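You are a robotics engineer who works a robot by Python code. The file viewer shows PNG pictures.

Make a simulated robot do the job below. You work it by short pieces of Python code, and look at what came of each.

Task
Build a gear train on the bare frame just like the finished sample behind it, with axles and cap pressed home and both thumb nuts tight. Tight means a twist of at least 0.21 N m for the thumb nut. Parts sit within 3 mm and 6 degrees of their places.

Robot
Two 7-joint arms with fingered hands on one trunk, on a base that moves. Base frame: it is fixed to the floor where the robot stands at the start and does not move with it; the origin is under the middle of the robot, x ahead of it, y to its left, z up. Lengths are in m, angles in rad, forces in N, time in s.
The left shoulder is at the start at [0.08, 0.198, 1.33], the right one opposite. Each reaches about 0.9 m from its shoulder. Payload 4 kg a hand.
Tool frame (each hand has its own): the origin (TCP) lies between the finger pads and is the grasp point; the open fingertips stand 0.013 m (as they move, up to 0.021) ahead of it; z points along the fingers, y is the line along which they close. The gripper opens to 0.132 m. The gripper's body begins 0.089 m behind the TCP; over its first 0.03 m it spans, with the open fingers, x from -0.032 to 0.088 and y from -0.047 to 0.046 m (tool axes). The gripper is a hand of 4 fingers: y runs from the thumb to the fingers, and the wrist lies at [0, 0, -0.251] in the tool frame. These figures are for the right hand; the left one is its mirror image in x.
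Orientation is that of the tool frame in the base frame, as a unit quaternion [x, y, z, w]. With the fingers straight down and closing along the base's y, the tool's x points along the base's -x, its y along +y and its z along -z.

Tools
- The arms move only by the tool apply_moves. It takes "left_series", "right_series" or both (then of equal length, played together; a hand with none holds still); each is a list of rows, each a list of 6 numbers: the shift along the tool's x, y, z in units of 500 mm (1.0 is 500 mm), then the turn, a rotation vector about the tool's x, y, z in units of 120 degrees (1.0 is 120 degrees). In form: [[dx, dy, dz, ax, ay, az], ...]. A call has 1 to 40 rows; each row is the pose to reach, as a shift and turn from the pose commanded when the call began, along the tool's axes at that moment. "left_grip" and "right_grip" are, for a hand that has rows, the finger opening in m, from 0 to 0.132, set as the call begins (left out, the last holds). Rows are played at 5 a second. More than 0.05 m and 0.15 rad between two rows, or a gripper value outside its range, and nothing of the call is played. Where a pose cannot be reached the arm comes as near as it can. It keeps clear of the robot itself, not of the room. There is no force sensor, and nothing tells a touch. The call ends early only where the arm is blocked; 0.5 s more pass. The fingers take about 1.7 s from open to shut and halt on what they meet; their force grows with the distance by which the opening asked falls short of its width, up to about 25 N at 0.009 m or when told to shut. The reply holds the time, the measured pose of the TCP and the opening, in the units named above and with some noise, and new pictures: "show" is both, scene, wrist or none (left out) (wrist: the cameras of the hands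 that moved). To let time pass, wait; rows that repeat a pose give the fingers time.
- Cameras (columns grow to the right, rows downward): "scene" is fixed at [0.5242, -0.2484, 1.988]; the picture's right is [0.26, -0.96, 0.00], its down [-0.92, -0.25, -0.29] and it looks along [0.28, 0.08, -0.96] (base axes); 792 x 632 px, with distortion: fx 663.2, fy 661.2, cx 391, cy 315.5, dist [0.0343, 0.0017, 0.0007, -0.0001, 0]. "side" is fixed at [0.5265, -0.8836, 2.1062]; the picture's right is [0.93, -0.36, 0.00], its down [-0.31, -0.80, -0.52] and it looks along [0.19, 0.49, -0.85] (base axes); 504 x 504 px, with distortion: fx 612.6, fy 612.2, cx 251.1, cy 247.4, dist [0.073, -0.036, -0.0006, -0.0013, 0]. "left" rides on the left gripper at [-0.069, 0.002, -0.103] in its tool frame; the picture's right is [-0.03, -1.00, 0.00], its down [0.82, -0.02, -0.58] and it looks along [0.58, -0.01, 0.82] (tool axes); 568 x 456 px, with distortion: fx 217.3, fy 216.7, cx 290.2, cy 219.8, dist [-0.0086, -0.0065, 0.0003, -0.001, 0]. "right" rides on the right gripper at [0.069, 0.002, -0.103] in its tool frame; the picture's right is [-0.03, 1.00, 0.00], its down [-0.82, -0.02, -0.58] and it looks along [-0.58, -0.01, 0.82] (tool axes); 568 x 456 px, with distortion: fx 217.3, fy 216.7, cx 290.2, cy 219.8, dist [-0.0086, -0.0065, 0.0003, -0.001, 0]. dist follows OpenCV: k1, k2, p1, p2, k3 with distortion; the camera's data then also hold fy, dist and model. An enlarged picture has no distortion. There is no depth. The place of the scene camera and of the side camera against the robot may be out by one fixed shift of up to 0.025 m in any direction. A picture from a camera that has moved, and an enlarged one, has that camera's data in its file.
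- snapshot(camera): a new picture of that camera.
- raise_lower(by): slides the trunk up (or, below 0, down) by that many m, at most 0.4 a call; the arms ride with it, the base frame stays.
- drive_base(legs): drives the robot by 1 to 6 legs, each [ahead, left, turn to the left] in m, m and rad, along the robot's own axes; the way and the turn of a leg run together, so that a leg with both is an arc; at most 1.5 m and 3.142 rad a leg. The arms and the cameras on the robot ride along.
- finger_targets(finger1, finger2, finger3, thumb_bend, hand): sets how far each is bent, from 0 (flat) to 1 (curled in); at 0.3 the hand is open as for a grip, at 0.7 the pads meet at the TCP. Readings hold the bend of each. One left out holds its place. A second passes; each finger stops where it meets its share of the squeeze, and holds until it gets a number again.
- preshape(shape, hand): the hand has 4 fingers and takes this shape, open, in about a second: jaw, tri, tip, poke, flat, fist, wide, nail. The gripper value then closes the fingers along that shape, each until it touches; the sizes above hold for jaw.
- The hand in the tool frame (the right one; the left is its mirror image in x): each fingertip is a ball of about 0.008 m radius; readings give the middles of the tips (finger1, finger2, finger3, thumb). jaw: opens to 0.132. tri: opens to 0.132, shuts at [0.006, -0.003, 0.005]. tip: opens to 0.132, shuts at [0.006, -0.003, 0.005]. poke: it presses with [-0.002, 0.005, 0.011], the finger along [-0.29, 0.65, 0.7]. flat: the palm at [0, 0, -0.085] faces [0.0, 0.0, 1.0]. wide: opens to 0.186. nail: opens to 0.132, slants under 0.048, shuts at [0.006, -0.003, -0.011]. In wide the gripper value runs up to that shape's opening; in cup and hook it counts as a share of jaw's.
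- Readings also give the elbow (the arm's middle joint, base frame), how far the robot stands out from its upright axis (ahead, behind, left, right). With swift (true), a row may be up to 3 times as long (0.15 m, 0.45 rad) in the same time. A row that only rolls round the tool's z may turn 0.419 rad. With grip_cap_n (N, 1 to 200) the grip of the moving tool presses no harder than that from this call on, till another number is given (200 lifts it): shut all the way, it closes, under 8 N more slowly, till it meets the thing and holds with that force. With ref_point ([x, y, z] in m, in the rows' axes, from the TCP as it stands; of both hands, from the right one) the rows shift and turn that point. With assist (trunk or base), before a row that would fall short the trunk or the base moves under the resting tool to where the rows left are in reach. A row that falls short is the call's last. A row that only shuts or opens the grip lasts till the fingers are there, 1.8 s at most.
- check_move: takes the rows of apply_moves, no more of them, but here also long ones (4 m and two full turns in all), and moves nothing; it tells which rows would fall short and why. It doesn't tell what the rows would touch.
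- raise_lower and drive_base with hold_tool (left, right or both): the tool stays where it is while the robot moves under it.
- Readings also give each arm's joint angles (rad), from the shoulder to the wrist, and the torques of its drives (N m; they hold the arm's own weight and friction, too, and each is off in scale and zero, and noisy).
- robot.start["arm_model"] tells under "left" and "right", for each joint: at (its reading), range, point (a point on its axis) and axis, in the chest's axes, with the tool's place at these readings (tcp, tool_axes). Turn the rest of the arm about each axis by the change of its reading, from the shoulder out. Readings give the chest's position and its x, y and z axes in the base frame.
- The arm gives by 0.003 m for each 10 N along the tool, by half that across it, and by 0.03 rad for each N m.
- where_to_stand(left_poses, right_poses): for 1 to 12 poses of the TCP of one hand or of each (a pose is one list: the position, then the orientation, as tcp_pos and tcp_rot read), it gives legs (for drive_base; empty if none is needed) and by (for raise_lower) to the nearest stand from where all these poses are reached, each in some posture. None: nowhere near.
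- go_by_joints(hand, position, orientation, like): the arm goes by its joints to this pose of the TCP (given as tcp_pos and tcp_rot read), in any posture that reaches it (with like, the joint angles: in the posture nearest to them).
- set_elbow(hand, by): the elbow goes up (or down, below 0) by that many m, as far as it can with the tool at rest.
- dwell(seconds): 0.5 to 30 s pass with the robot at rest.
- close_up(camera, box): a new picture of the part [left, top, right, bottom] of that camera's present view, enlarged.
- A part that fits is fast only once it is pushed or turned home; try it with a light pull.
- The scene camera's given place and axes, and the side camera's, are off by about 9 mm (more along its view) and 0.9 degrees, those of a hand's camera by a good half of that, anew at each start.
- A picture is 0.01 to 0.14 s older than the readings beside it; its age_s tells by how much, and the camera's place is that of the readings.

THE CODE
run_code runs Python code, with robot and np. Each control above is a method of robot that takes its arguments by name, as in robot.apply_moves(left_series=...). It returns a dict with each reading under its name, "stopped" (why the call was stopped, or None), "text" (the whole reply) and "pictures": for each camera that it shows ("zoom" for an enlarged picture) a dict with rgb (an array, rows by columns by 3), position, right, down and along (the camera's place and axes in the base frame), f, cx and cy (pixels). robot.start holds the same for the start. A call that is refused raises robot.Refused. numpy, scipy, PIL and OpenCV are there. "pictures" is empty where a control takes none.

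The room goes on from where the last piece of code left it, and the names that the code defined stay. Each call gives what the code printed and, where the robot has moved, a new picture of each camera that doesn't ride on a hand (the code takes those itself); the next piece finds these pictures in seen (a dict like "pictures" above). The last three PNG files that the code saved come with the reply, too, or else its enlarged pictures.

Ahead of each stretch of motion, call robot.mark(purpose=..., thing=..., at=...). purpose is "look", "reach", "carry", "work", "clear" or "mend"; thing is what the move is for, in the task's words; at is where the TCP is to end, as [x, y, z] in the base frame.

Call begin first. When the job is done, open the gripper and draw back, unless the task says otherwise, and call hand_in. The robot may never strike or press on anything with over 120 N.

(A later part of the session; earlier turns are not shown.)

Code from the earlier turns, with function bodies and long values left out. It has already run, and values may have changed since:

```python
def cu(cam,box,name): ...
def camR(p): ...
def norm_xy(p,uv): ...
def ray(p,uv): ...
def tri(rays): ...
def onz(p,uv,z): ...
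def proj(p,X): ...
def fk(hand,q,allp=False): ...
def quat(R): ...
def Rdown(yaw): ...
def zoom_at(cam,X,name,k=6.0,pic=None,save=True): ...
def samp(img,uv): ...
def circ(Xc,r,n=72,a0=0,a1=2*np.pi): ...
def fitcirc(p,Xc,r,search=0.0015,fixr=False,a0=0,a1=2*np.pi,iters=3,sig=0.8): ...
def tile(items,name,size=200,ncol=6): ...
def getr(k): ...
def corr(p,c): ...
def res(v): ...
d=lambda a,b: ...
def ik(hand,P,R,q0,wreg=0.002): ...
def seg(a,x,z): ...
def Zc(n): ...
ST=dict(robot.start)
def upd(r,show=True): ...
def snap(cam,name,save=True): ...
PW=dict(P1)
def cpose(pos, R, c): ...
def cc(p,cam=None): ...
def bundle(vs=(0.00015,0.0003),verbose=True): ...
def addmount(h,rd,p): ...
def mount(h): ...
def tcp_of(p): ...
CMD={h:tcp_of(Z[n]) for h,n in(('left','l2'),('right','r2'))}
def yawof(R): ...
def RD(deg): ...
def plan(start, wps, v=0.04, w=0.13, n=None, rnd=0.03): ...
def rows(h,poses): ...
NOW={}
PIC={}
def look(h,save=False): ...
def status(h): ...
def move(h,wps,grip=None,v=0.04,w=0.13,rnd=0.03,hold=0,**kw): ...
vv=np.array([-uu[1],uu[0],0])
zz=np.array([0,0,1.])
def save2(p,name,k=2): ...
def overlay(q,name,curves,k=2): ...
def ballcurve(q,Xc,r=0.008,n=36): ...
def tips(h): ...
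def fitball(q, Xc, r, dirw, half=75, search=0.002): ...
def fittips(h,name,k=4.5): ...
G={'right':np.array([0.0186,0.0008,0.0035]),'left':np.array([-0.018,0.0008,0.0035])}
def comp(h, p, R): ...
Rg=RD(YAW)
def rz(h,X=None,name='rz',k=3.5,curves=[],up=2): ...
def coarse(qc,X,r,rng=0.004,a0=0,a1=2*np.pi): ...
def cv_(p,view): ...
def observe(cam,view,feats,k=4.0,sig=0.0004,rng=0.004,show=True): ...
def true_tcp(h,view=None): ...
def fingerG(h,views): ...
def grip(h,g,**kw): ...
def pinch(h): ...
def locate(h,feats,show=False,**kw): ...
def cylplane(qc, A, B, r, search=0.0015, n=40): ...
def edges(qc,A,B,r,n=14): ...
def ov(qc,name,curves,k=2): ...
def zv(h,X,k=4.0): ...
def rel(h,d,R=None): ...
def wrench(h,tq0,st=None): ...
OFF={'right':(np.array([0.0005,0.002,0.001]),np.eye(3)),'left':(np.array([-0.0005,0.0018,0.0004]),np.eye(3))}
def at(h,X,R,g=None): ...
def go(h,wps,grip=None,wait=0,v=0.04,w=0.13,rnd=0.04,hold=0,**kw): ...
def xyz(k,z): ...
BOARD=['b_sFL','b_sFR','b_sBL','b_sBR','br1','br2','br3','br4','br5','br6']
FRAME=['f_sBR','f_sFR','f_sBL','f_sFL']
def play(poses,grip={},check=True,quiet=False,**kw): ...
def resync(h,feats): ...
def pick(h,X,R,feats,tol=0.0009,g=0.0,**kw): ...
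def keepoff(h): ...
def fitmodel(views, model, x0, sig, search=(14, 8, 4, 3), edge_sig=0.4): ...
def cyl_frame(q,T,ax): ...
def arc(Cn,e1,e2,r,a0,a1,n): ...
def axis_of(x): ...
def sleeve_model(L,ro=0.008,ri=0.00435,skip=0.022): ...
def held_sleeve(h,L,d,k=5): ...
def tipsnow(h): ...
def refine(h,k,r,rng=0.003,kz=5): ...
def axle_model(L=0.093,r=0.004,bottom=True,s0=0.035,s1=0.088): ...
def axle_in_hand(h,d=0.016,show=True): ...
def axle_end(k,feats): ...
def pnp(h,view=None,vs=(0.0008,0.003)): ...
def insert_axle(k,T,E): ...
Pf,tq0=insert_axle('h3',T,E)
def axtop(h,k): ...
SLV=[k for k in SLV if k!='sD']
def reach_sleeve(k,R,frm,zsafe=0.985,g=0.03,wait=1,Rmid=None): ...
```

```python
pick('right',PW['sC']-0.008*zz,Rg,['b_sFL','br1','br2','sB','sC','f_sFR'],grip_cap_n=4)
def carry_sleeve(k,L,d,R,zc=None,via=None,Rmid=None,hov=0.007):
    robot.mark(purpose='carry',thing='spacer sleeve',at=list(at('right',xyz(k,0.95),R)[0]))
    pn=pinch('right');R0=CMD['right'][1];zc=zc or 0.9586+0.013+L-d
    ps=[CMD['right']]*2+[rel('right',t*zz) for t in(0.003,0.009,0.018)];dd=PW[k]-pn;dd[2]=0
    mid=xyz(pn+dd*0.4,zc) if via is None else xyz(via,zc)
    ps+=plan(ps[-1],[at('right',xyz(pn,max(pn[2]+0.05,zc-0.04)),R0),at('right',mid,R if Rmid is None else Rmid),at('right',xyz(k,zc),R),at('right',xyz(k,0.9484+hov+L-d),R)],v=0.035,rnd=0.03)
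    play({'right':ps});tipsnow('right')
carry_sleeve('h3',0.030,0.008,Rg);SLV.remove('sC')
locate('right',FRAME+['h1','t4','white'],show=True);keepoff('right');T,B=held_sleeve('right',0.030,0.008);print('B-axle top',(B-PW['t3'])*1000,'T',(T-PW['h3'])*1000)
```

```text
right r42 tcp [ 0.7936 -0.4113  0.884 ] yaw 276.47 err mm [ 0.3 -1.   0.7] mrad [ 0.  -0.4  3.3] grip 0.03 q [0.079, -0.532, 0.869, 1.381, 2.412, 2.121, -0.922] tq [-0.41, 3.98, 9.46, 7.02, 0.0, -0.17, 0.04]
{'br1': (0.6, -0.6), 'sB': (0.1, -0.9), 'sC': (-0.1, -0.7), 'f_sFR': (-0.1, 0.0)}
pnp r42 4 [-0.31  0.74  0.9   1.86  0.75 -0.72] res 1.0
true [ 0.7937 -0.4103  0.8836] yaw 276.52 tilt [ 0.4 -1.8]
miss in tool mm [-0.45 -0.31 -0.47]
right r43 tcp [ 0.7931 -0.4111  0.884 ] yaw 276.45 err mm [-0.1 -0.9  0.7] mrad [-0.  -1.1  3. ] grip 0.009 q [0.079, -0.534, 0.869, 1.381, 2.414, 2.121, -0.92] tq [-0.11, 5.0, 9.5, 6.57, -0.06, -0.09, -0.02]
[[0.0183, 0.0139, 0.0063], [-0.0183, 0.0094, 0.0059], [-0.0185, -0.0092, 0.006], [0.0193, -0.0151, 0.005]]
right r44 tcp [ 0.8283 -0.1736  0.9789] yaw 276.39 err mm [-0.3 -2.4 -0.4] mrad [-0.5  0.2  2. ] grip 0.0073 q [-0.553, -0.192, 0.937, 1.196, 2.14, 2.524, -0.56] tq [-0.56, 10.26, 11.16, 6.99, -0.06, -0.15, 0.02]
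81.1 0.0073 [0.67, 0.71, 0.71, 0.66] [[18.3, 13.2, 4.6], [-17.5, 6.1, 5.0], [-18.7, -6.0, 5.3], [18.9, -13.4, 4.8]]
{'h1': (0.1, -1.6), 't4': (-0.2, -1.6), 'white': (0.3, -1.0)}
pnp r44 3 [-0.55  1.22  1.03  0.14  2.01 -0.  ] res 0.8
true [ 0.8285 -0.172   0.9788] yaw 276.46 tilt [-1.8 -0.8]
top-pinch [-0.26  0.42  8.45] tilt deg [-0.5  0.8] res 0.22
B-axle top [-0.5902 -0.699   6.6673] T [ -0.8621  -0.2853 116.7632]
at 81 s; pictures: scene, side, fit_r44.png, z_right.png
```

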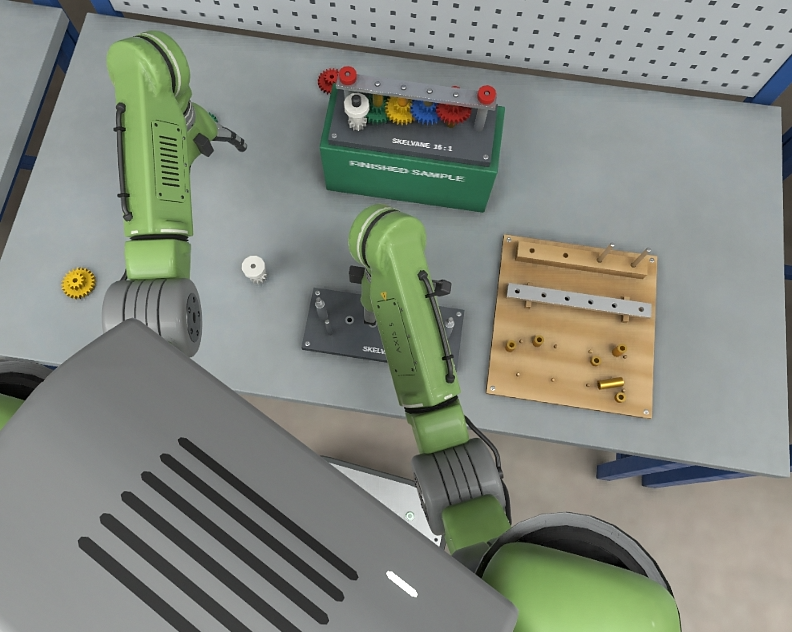

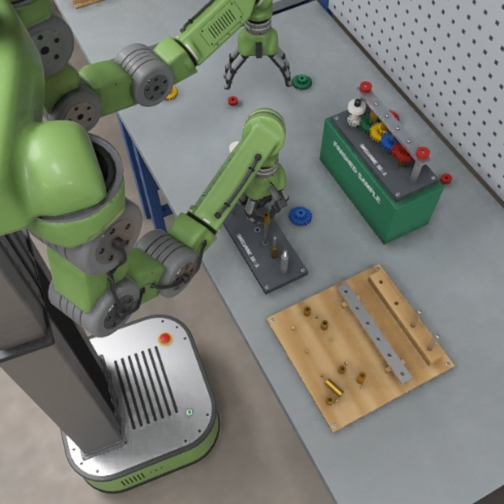

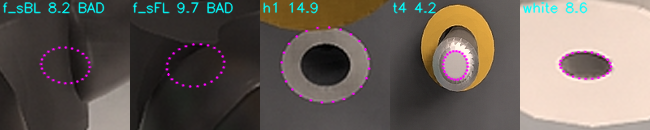

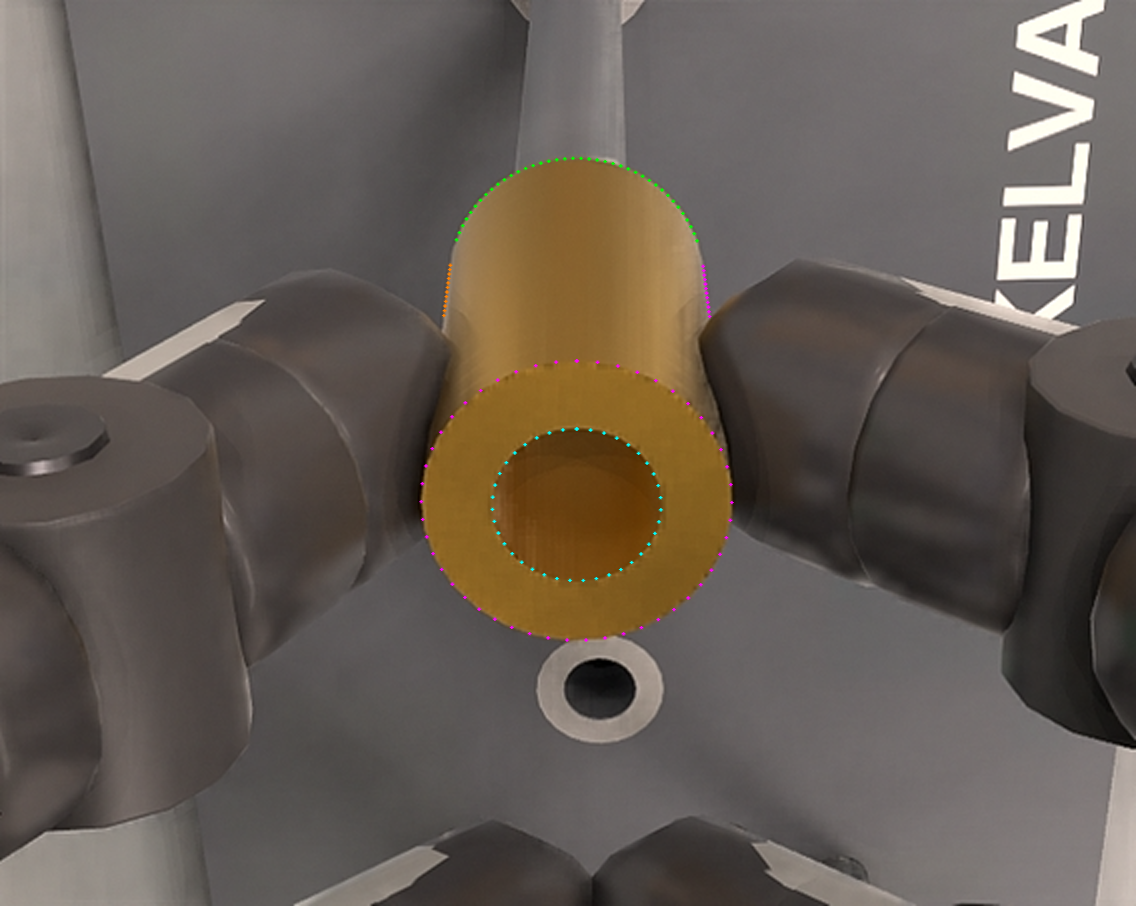

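```python
def thread(k,T,B,L,d,feats,seat,R=None):
    e=PW[k]-B;e[2]=0;g=B[2]-PW[k][2]-0.0801
    play({'right':[rel('right',e-(g-0.004)*zz),rel('right',e-(g-0.001)*zz),rel('right',e-(g+0.003)*zz),rel('right',e-(g+0.009)*zz)]});tipsnow('right')
    locate('right',feats);keepoff('right');T,B=held_sleeve('right',L,d);print('B-axle top',((B-PW[k]-0.0801*zz)*1000).round(1),'T',((T-PW[k])*1000).round(1))
    assert np.linalg.norm((B-PW[k])[:2])<0.0012 and B[2]-PW[k][2]<0.075,'not on'
    e=PW[k]-T;e[2]=0;dz=B[2]-PW[k][2]-seat-0.0012
    go('right',[rel('right',0.8*e-min(0.012,dz/2)*zz),rel('right',0.8*e-dz*zz)],v=0.02,rnd=0.01);tipsnow('right')
thread('h3',T,B,0.030,0.008,['h1','t4','white','f_sBL'],0.0)
def reach_axle(k,R):
    robot.mark(purpose='reach',thing='axle',at=list(at('right',PW[k]-0.016*zz,R)[0]))
    pn=pinch('right');go('right',[at('right',xyz(pn,0.985),CMD['right'][1]),at('right',xyz(PW[k]-0.05*vv,0.99),R),at('right',xyz(k,0.968),R)],grip=0.03,wait=1)
reach_axle('ax3',Rg)
locate('right',BOARD+SLV,show=True);keepoff('right');refine('right','ax3',0.0022);refine('right','ax4',0.0022)
```

```text
right r45 tcp [ 0.8287 -0.1718  0.9633] yaw 276.45 err mm [-0.5 -1.3 -0.4] mrad [1.3 2.3 2.9] grip 0.0064 q [-0.555, -0.171, 0.871, 1.21, 2.189, 2.461, -0.511] tq [-0.44, 9.35, 11.46, 7.07, -0.03, -0.13, 0.02]
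82.2 0.0064 [0.67, 0.71, 0.71, 0.67] [[18.3, 13.2, 4.6], [-17.5, 6.1, 5.0], [-18.7, -6.0, 5.3], [18.9, -13.4, 4.8]]
{'h1': (-0.5, -1.1), 't4': (-0.6, -1.4), 'white': (-0.1, 0.1)}
pnp r45 3 [-0.81  1.02  1.1   1.15  0.91 -0.82] res 0.8
true [ 0.8293 -0.1704  0.9629] yaw 276.51 tilt [-2.5  0.1]
top-pinch [0.63 0.8  8.17] tilt deg [1.6 2.9] res 0.24
B-axle top [ 0.   0.2 -9.5] T [  0.9   1.7 100.6]
right r46 tcp [ 0.8289 -0.1737  0.8926] yaw 276.41 err mm [ 0.4 -1.9 -1.6] mrad [-0.8  3.6  2.2] grip 0.0063 q [-0.552, -0.105, 0.644, 1.213, 2.377, 2.182, -0.326] tq [-0.1, 10.15, 10.56, 6.51, -0.13, -0.26, -0.02]
83.9 0.0063 [0.67, 0.71, 0.71, 0.67] [[18.3, 13.2, 4.6], [-17.5, 6.1, 5.0], [-18.7, -6.0, 5.3], [18.9, -13.4, 4.8]]
right r47 tcp [ 1.0402 -0.492   0.9717] yaw 276.35 err mm [-0.7 -2.4  0.7] mrad [ 0.8 -0.8  1.2] grip 0.0294 q [0.185, 0.607, 0.452, 0.613, 2.452, 2.056, -0.99] tq [-0.78, 16.93, 12.54, 7.05, -0.11, -0.02, -0.02]
{'b_sFL': (-1.6, -0.5), 'b_sBL': (-1.0, -0.9), 'br2': (-1.6, -0.6), 'br4': (-1.8, -0.8), 'br5': (-1.9, -1.0), 'br6': (-2.0, -1.1), 'sF': (-2.0, -0.8), 'sG': (-2.2, -0.8)}
pnp r47 8 [-1.85  0.3   0.89 -1.21  1.44 -1.49] res 1.7
true [ 1.0418 -0.491   0.9712] yaw 276.46 tilt [0.3 2. ]
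ax3 moved [-0.2   0.02  0.  ] r 2.14 0.02
ax4 moved [ 0.21 -0.22  0.  ] r 2.09 0.04
at 89 s; pictures: scene, side, z_right.png, fit_r47.png
```

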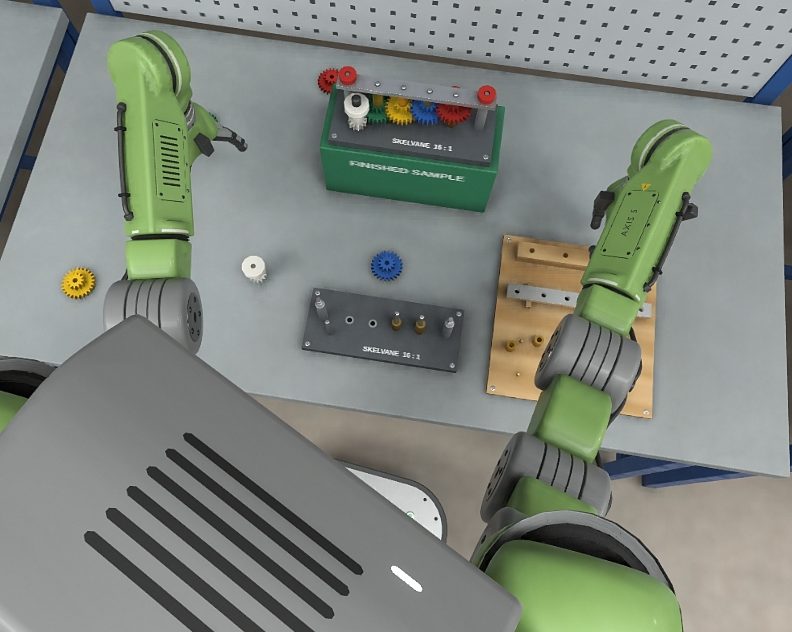

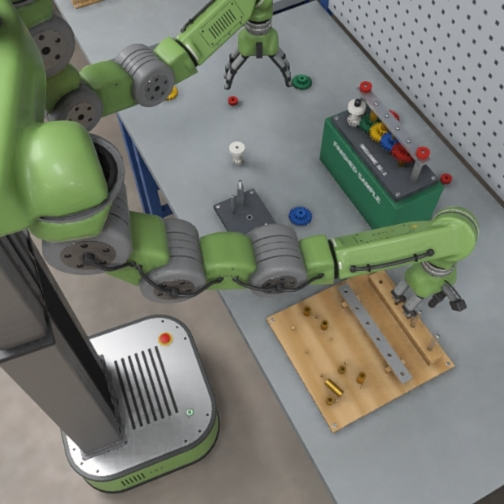

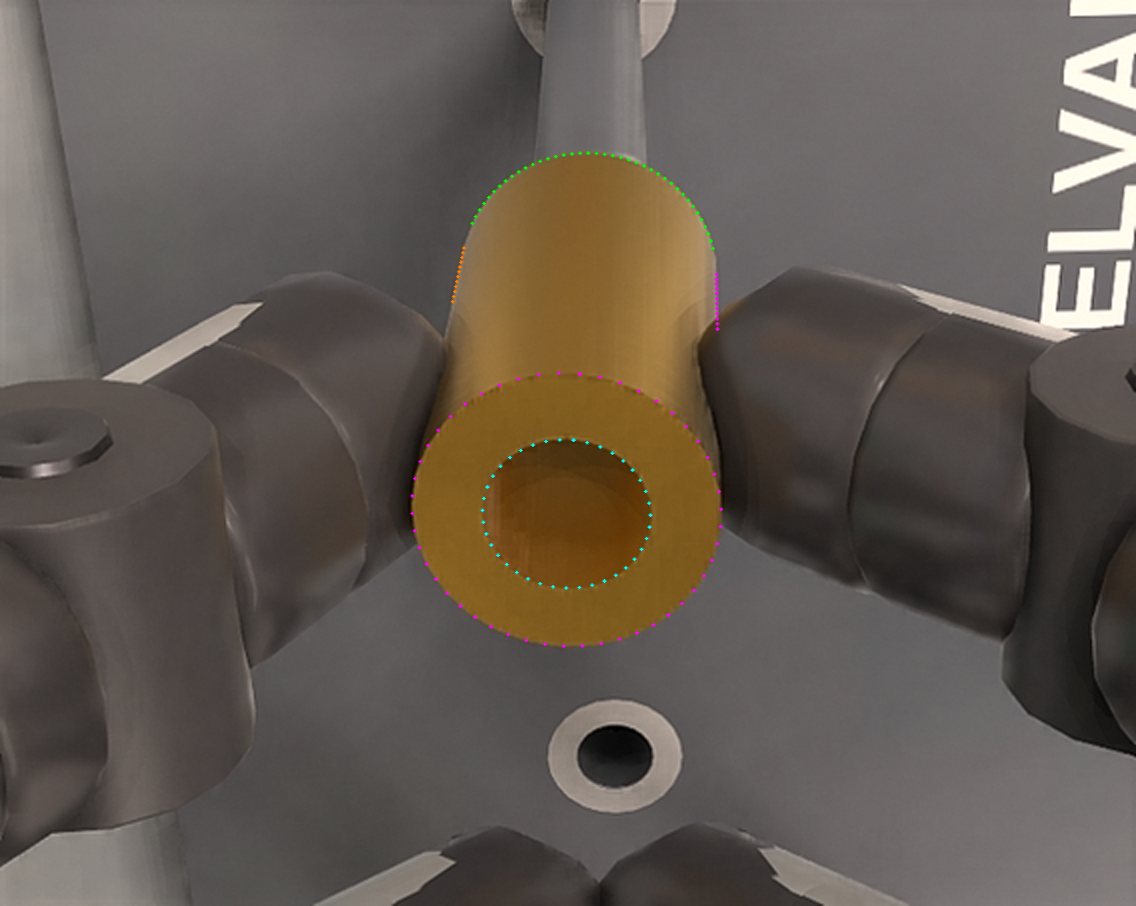

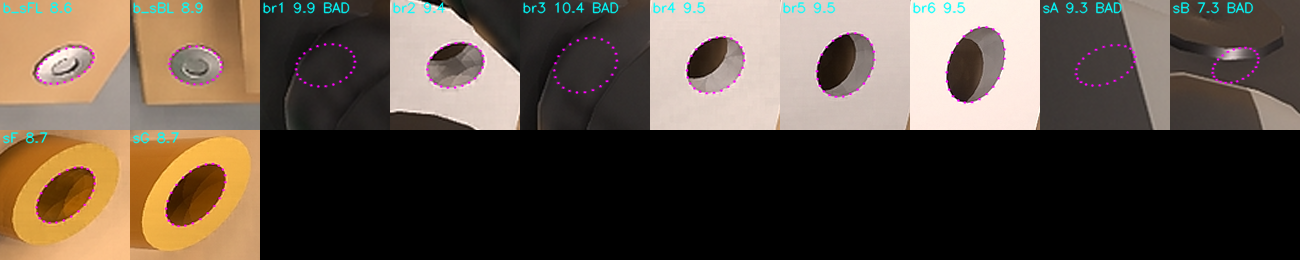

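```python
RACKF=['b_sFL','b_sBL','br4','br5','br6','sF','sG']
pick('right',PW['ax3']-0.016*zz,Rg,RACKF,tol=0.0008,grip_cap_n=7)
def carry_axle(k,R):
    robot.mark(purpose='carry',thing='axle',at=list(at('right',xyz(k,0.958),R)[0]));pn=pinch('right')
    ps=[CMD['right']]+[rel('right',t*zz) for t in(0.004,0.012,0.022)]
    ps+=plan(ps[-1],[at('right',pn+0.055*zz,CMD['right'][1]),at('right',xyz(PW[k]+0.065*vv,0.985),R),at('right',xyz(k,0.98),R),at('right',xyz(k,0.957),R)],v=0.035,rnd=0.04)
    play({'right':ps});tipsnow('right')
carry_axle('h2',Rg)
T,E=axle_end('h2',['h2','t3','white','f_sBL','f_sFL'])
```

```text
right r48 tcp [ 1.0396 -0.4896  0.9373] yaw 276.42 err mm [-0.2 -1.6 -1.1] mrad [1.4 1.2 2.5] grip 0.0294 q [0.182, 0.634, 0.356, 0.599, 2.515, 1.936, -0.923] tq [-0.5, 17.95, 12.01, 6.1, 0.02, -0.13, 0.02]
{'b_sFL': (-0.1, -1.2), 'b_sBL': (-0.4, -1.8), 'br4': (-0.5, -1.0), 'br5': (-0.5, -0.9), 'sF': (-0.2, -0.9), 'sG': (-0.3, -0.7)}
pnp r48 6 [-0.72  1.04  0.01 -0.17 -0.13 -1.24] res 1.8
true [ 1.0403 -0.4887  0.9379] yaw 276.48 tilt [-0.4  1.6]
miss in tool mm [ 0.82 -0.41 -0.7 ]
right r49 tcp [ 1.0414 -0.4907  0.9395] yaw 276.55 err mm [ 1.1 -1.9  0.4] mrad [1.8 0.4 4.8] grip 0.0294 q [0.185, 0.637, 0.358, 0.597, 2.513, 1.939, -0.927] tq [-0.26, 16.75, 12.27, 6.53, -0.07, 0.03, -0.04]
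{'b_sFL': (-0.3, -0.5), 'b_sBL': (0.3, -0.3), 'br4': (0.4, -0.4), 'br5': (0.5, -0.5), 'sF': (0.4, -0.6), 'sG': (0.5, -0.6)}
pnp r49 6 [ 0.64  0.45  0.21  0.68 -1.66  0.74] res 1.4
true [ 1.041  -0.4903  0.9396] yaw 276.46 tilt [0.6 1.2]
miss in tool mm [-0.87  0.05  0.94]
right r50 tcp [ 1.0412 -0.4906  0.9393] yaw 276.56 err mm [ 0.8 -1.7  0.2] mrad [2.  1.2 4.9] grip 0.0043 q [0.185, 0.637, 0.358, 0.597, 2.513, 1.939, -0.927] tq [-0.29, 17.37, 12.11, 6.36, 0.01, -0.07, -0.05]
[[0.019, 0.0107, 0.0054], [-0.0183, 0.0079, 0.0045], [-0.0183, -0.0069, 0.0049], [0.0194, -0.012, 0.0048]]
right r51 tcp [ 0.8252 -0.1304  0.9574] yaw 276.43 err mm [ 1.3 -1.4 -1.4] mrad [0.7 2.3 2.6] grip 0.0034 q [-0.642, -0.063, 0.771, 1.187, 2.211, 2.429, -0.401] tq [-0.44, 10.06, 11.4, 6.83, -0.01, -0.05, -0.03]
98.8 0.0034 [0.7, 0.71, 0.71, 0.68] [[18.4, 8.1, 5.1], [-17.9, 5.5, 4.0], [-18.6, -5.7, 4.6], [18.6, -10.4, 5.1]]
{'h2': (-0.1, -2.0), 't3': (-0.2, -2.0), 'white': (0.2, -1.8), 'f_sFL': (-0.1, -1.9)}
pnp r51 4 [-0.4   1.16  1.47 -1.63  0.83 -0.75] res 0.4
true [ 0.8254 -0.1284  0.957 ] yaw 276.49 tilt [-2.7  2.3]
{'nut1': (-1.1, -1.3), 'white': (-1.2, -1.0), 'f_sBL': (-1.3, -1.2), 'f_sFL': (-1.3, -0.9), 'h1': (-1.4, -1.0), 'h2': (-1.4, -1.1), 'blue': (-1.4, -1.1)}
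pnp l52 7 [ 0.69 -0.91 -1.07  0.73  0.65 -0.3 ] res 0.5
true [0.95   0.1623 1.0297] yaw 251.87 tilt [ 2.1 -2.9]
right [0.997  0.0755 0.015 ] 1.17 1.92
side [ 0.9353 -0.3534  0.0183] 0.39 1.3
left [-0.9325  0.3607 -0.0167] -0.33 -1.17
lines [1.0406 1.7116] [1.8238 1.3111]
model: top-pinch [ 0.66 -0.49 15.71] tilt [-0.79 -1.32] end-hole [2.8  3.74 9.19] pinch-hole [ 0.87  2.09 86.44] res 0.29
at 99 s; pictures: scene, side, z_right.png, z_side.png, z_left.png
```

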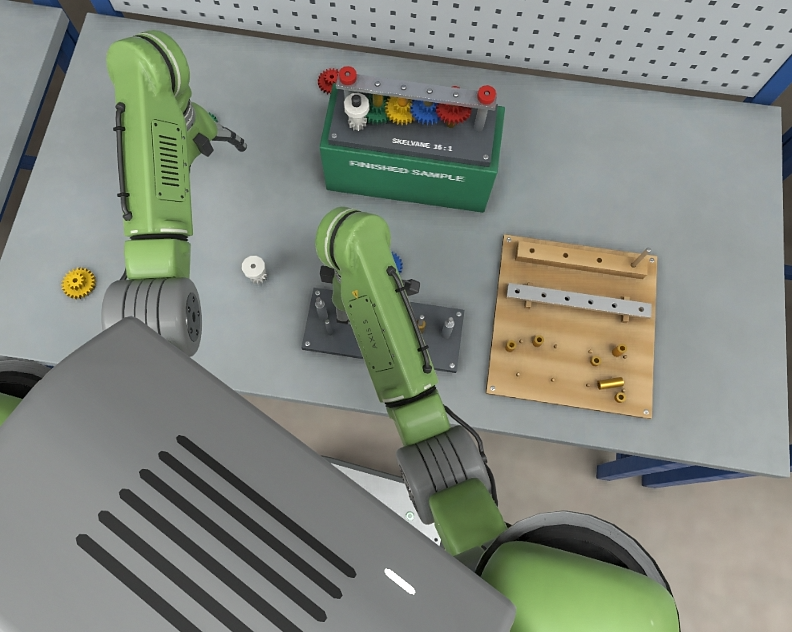

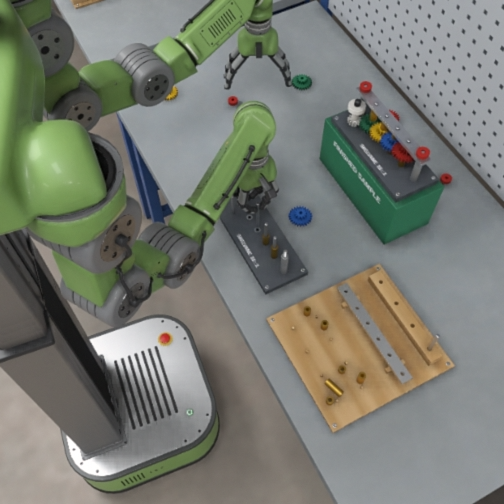

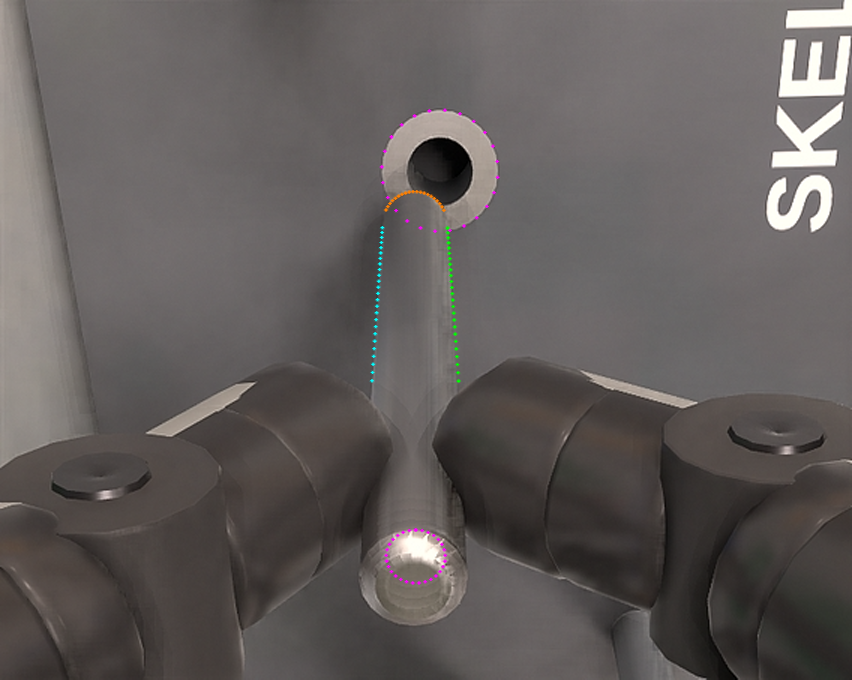

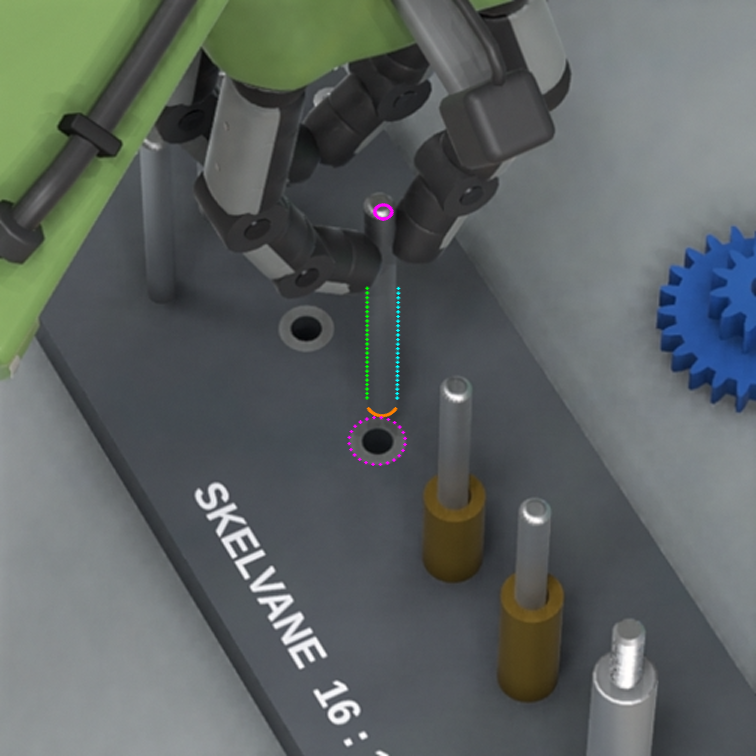

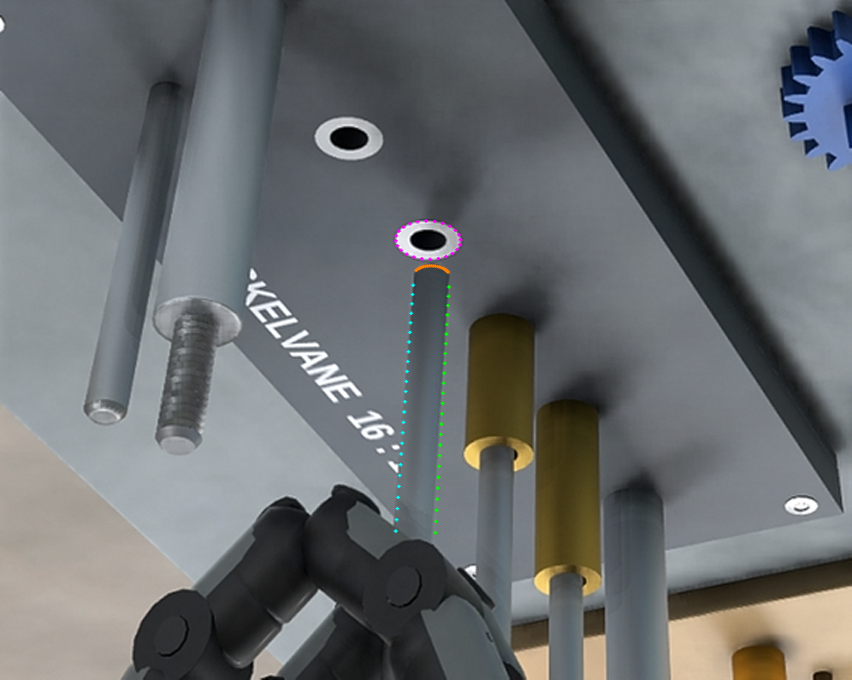

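```python
def insert_axle(k,A,E):
    e1=PW[k]-E;e1[2]=0;e2=PW[k]-A;e2[2]=0;g=E[2]-PW[k][2];tq0=np.array(ST['right_joint torques'])
    robot.mark(purpose='work',thing='axle',at=list(NOW['right'][0]+e2-(g+0.013)*zz))
    p0,R0=CMD['right'];P=lambda e,d:(p0+e-d*zz,R0)
    play({'right':[P(e1,g*0.3),P(e1,g-0.003),P(e1,g+0.001),P(e1*0.7+0.3*e2,g+0.004),P(e1*0.3+0.7*e2,g+0.007)]});print('F',wrench('right',tq0).round(1));tipsnow('right')
    return lambda d,x=0:P(e2+x,g+d),tq0
Pf,tq0=insert_axle('h2',PW['h2']+[0.0017,0.0037,0],PW['h2']+[0.0028,0.0035,0.0092])
locate('right',['h2','t3','white','f_sBL','f_sFL']);axtop('right','h2')
```

```text
right r53 tcp [ 0.8214 -0.1335  0.9421] yaw 276.43 err mm [-0.5 -0.9 -0.4] mrad [1.3 2.  2.6] grip 0.0034 q [-0.641, -0.068, 0.728, 1.206, 2.251, 2.374, -0.363] tq [-0.52, 10.74, 11.1, 6.73, 0.0, -0.13, 0.02]
F [ 2.3  2.1 -2.4]
100.1 0.0034 [0.7, 0.71, 0.71, 0.68] [[18.4, 8.1, 5.1], [-17.9, 5.5, 4.0], [-18.6, -5.7, 4.6], [18.6, -10.4, 5.1]]
{'h2': (-0.7, -1.1), 't3': (-0.8, -1.2), 'white': (-0.2, -0.1), 'f_sFL': (-3.6, -4.8)}
drop f_sFL
pnp r53 3 [-1.01  0.38  1.29 -1.08  1.5  -0.92] res 0.6
true [ 0.8221 -0.1323  0.9413] yaw 276.52 tilt [-2.8  2.3]
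pinch [-2.4 -1.8 70.8]
at 100 s; pictures: scene, side, z_side.png, z_right.png
```

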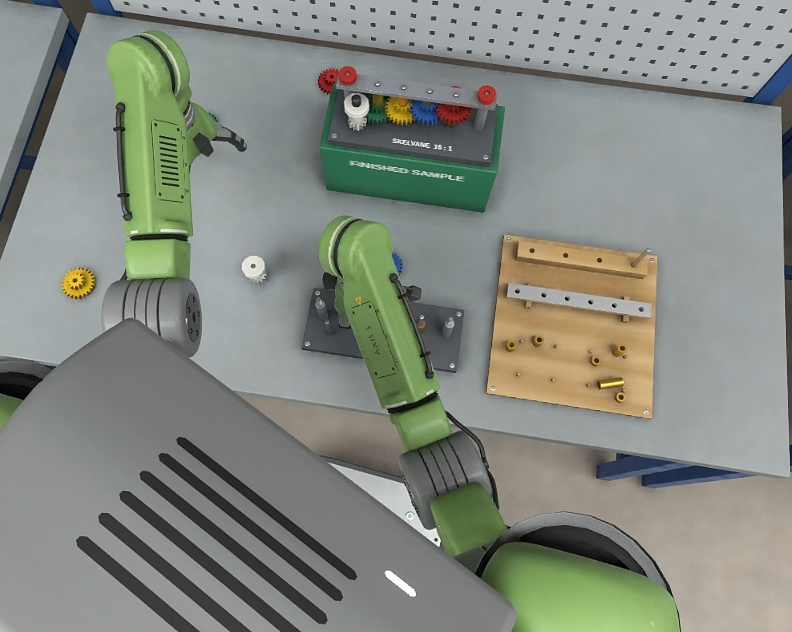

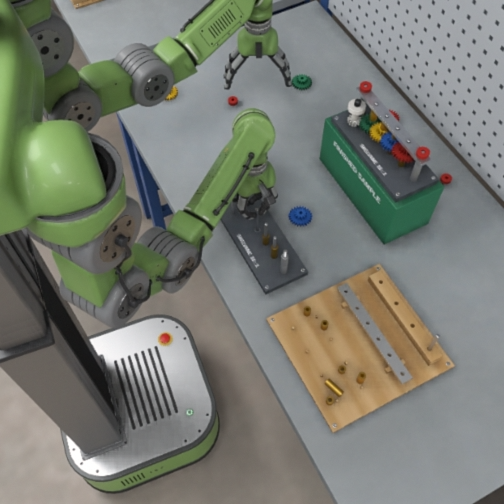

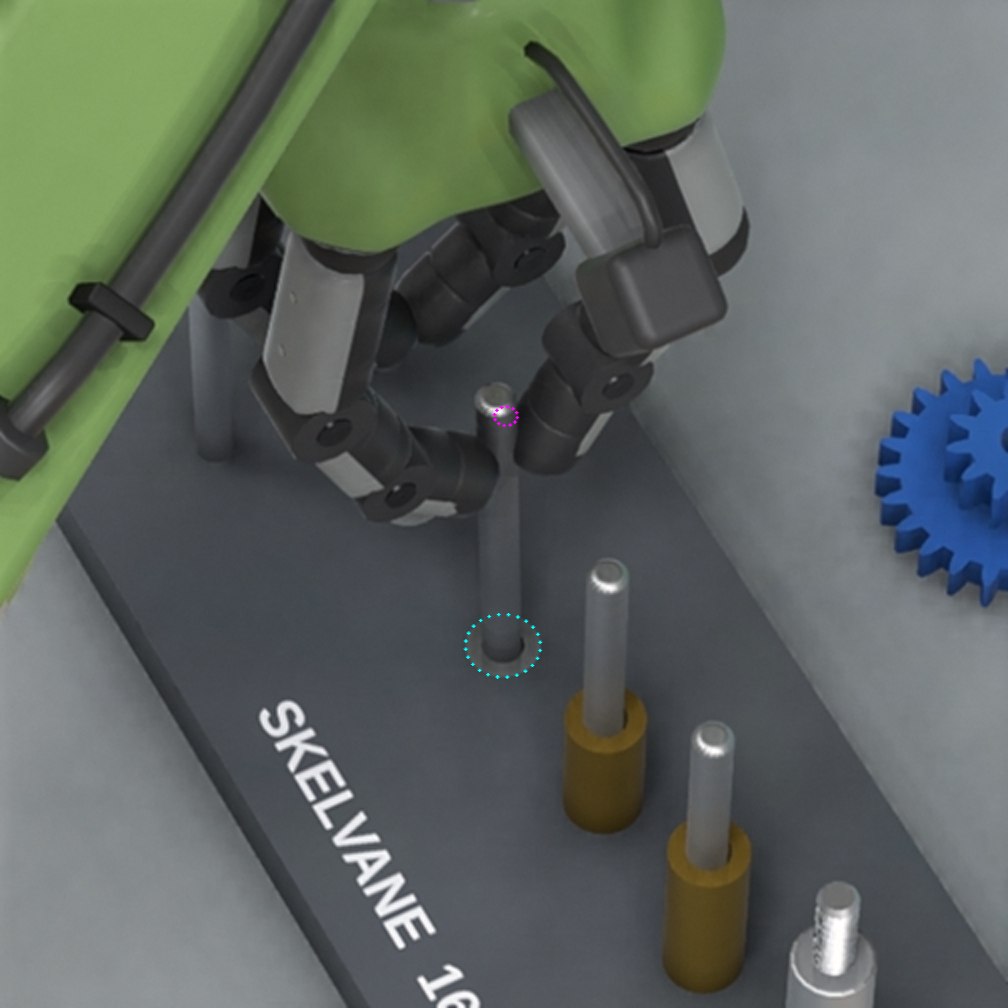

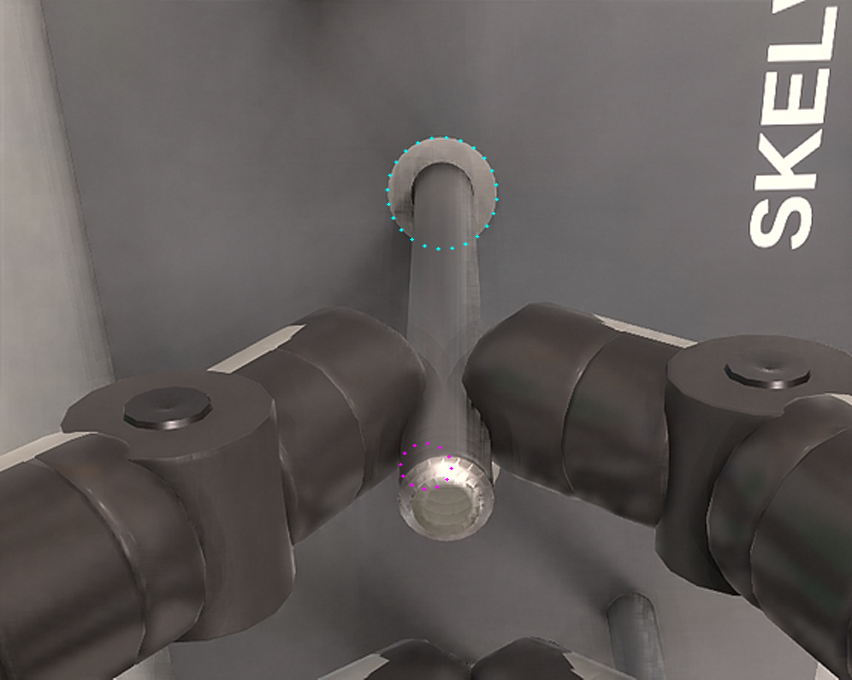

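```python
cx=np.array([0.0006,0,0])
play({'right':[Pf(0.009,cx),Pf(0.012,cx),Pf(0.015,cx),Pf(0.018,cx)]},grip_cap_n=12);print('F',wrench('right',tq0).round(1));tipsnow('right')
locate('right',['h2','t3','white','f_sBL']);axtop('right','h2')
play({'right':[Pf(0.013,cx),Pf(0.0095,cx)]});print('F',wrench('right',tq0).round(1));tipsnow('right')
locate('right',['h2','t3','white','f_sBL']);axtop('right','h2')
```

```text
right r54 tcp [ 0.8233 -0.1341  0.9344] yaw 276.40 err mm [ 0.5 -1.4  2.8] mrad [ 1.2 -1.1  2.1] grip 0.0021 q [-0.637, -0.056, 0.698, 1.204, 2.278, 2.335, -0.339] tq [-1.42, 7.65, 8.46, 4.84, 0.18, 0.17, 0.04]
F [ 0.1  2.5 -7.7]
101.2 0.0021 [0.7, 0.71, 0.71, 0.68] [[18.4, 8.1, 5.1], [-17.9, 5.5, 4.0], [-17.9, -4.8, 4.2], [19.0, -8.3, 4.7]]
{'h2': (-0.7, -1.3), 't3': (-0.9, -1.3), 'white': (-0.3, 0.2)}
pnp r54 3 [-1.18  0.26  1.66 -1.98  2.08 -0.03] res 1.0
true [ 0.8241 -0.1326  0.9333] yaw 276.47 tilt [-0.7  3. ]
pinch [-0.4 -2.1 62.8]
right r55 tcp [ 0.8236 -0.1342  0.9361] yaw 276.51 err mm [ 0.8 -1.5 -4. ] mrad [1.9 4.7 4.1] grip 0.0022 q [-0.635, -0.066, 0.712, 1.208, 2.265, 2.354, -0.354] tq [0.42, 11.5, 13.02, 8.27, -0.26, -0.01, 0.05]
F [-0.6 -2.6  5.6]
101.8 0.0022 [0.7, 0.71, 0.71, 0.68] [[18.4, 8.1, 5.1], [-17.9, 5.5, 4.0], [-17.9, -4.8, 4.2], [19.2, -10.0, 4.7]]
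{'h2': (-0.1, -1.2), 't3': (-0.1, -1.2), 'white': (0.2, -1.2)}
pnp r55 3 [-0.18  0.73  0.89 -0.9   0.1  -1.38] res 0.2
true [ 0.8237 -0.133   0.9358] yaw 276.58 tilt [-4.   2.9]
pinch [-0.8 -2.5 65.3]
at 102 s; pictures: scene, side, z_side.png, z_right.png
```

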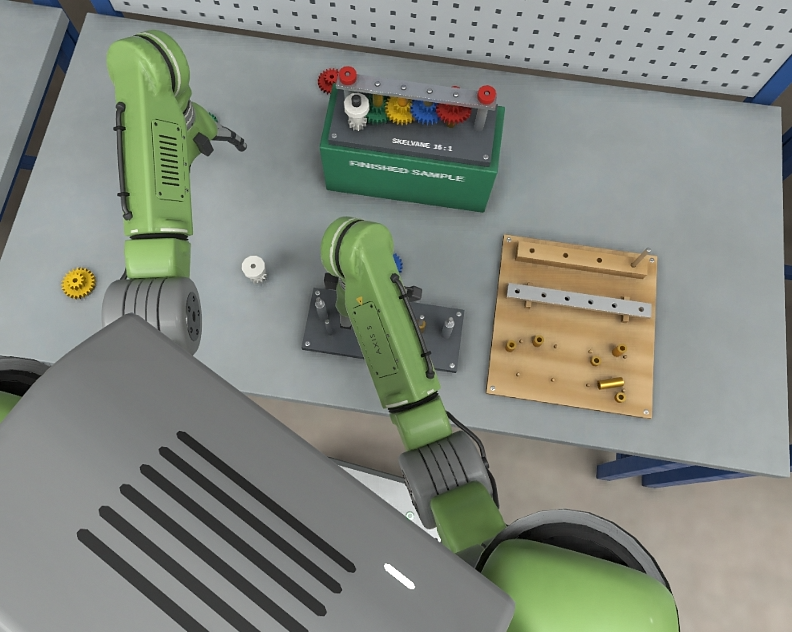

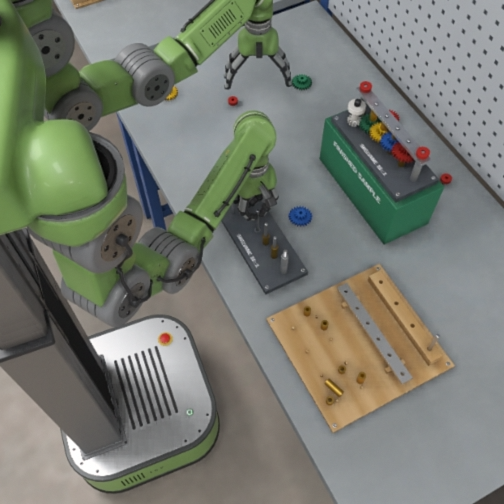

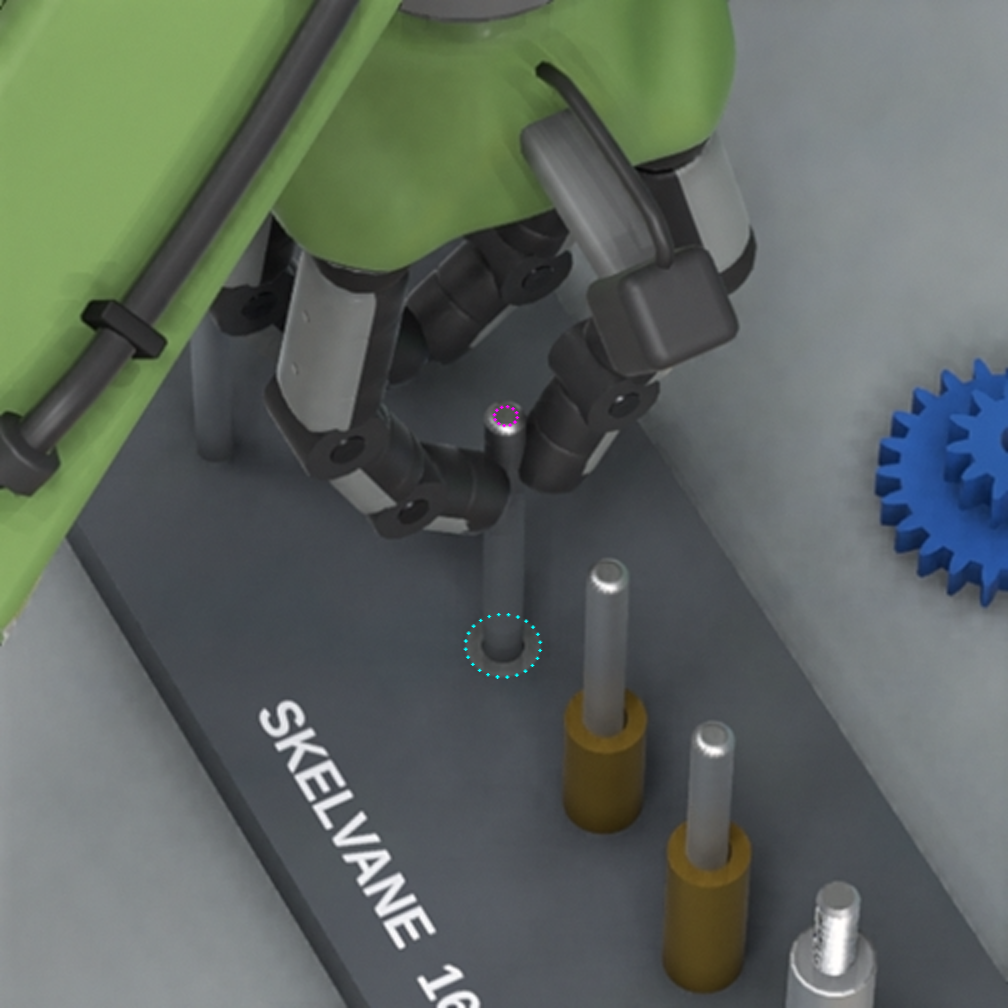

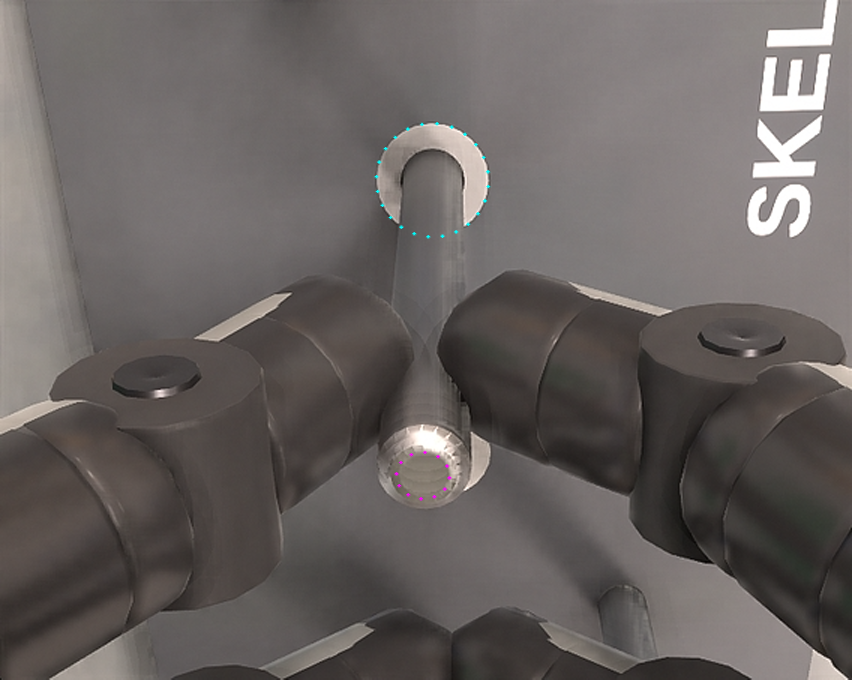

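```python
def pick(h,X,R,feats,tol=0.0009,g=0.0,close=True,**kw):
    pn=pinch(h);go(h,[at(h,np.r_[X[:2],min(pn[2],X[2]+0.013)],R),at(h,X,R)],v=0.012,rnd=0.01)
    for it in range(3):
        locate(h,feats);keepoff(h);e=NOW[h][1].T@(X-pinch(h));print('miss in tool mm',(e*1000).round(2))
        if abs(e[0])<tol and abs(e[1])<2*tol and abs(e[2])<0.0018:break
        go(h,[rel(h,0.6*(X-pinch(h)))])
    if close:grip(h,g,**kw);tipsnow(h)
OFF['right']=(np.array([0.0006,-0.0003,0.0003]),np.eye(3))
reach_sleeve('sA',Rg,'h2')
locate('right',['b_sFL','br1','br2','br3','sA','sB','f_sFR','f_sBR'],show=True);keepoff('right');print(pinch('right')-PW['sA'])
pick('right',PW['sA']-0.007*zz,Rg,['b_sFL','br1','br2','br3','sA','sB','f_sFR','f_sBR'],grip_cap_n=3);q=rz('right',up=1.5)
```

```text
right r56 tcp [ 0.8455 -0.3733  0.896 ] yaw 276.47 err mm [-1.3 -1.9  0.1] mrad [2.1 3.2 3.4] grip 0.0312 q [-0.033, -0.309, 0.775, 1.283, 2.381, 2.178, -0.841] tq [-0.58, 6.98, 10.29, 7.07, -0.04, -0.11, 0.01]
{'br1': (0.1, -0.1), 'br2': (-0.1, -0.4), 'sA': (-0.3, -0.2), 'sB': (-0.3, -0.4), 'f_sFR': (-0.6, 0.4), 'f_sBR': (-0.2, 0.1)}
pnp r56 6 [-0.29  0.24  0.63  1.53 -0.36 -0.65] res 1.7
true [ 0.8458 -0.3729  0.8955] yaw 276.49 tilt [-2.4  0.6]
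[-0.0016 -0.0012  0.0133]
right r57 tcp [ 0.8484 -0.3718  0.8767] yaw 276.47 err mm [ 0.1 -1.6  1.1] mrad [1.7 2.5 3.4] grip 0.0312 q [-0.038, -0.276, 0.717, 1.26, 2.426, 2.101, -0.791] tq [-0.14, 7.52, 9.83, 6.79, 0.0, -0.18, 0.02]
{'br1': (0.7, -0.5), 'br2': (0.5, -0.9), 'sA': (0.1, -0.6), 'sB': (0.2, -0.8), 'f_sFR': (-0.2, 0.3), 'f_sBR': (0.4, 0.0)}
pnp r57 6 [ 0.04  0.61  0.97  2.22  0.37 -0.99] res 1.5
true [ 0.8483 -0.371   0.8761] yaw 276.53 tilt [-2.1 -0.5]
miss in tool mm [0.55 1.01 0.92]
right r58 tcp [ 0.8482 -0.3718  0.8767] yaw 276.45 err mm [-0.2 -1.6  1.1] mrad [1.8 2.1 2.9] grip 0.0079 q [-0.038, -0.278, 0.717, 1.26, 2.426, 2.1, -0.791] tq [-0.27, 7.65, 10.07, 6.57, -0.08, -0.12, 0.01]
108.1 0.0079 [0.65, 0.7, 0.7, 0.67] [[18.5, 15.9, 5.0], [-17.5, 8.0, 4.4], [-18.1, -8.3, 6.0], [19.1, -15.2, 6.2]]
at 108 s; pictures: scene, side, fit_r56.png, rz.png
```

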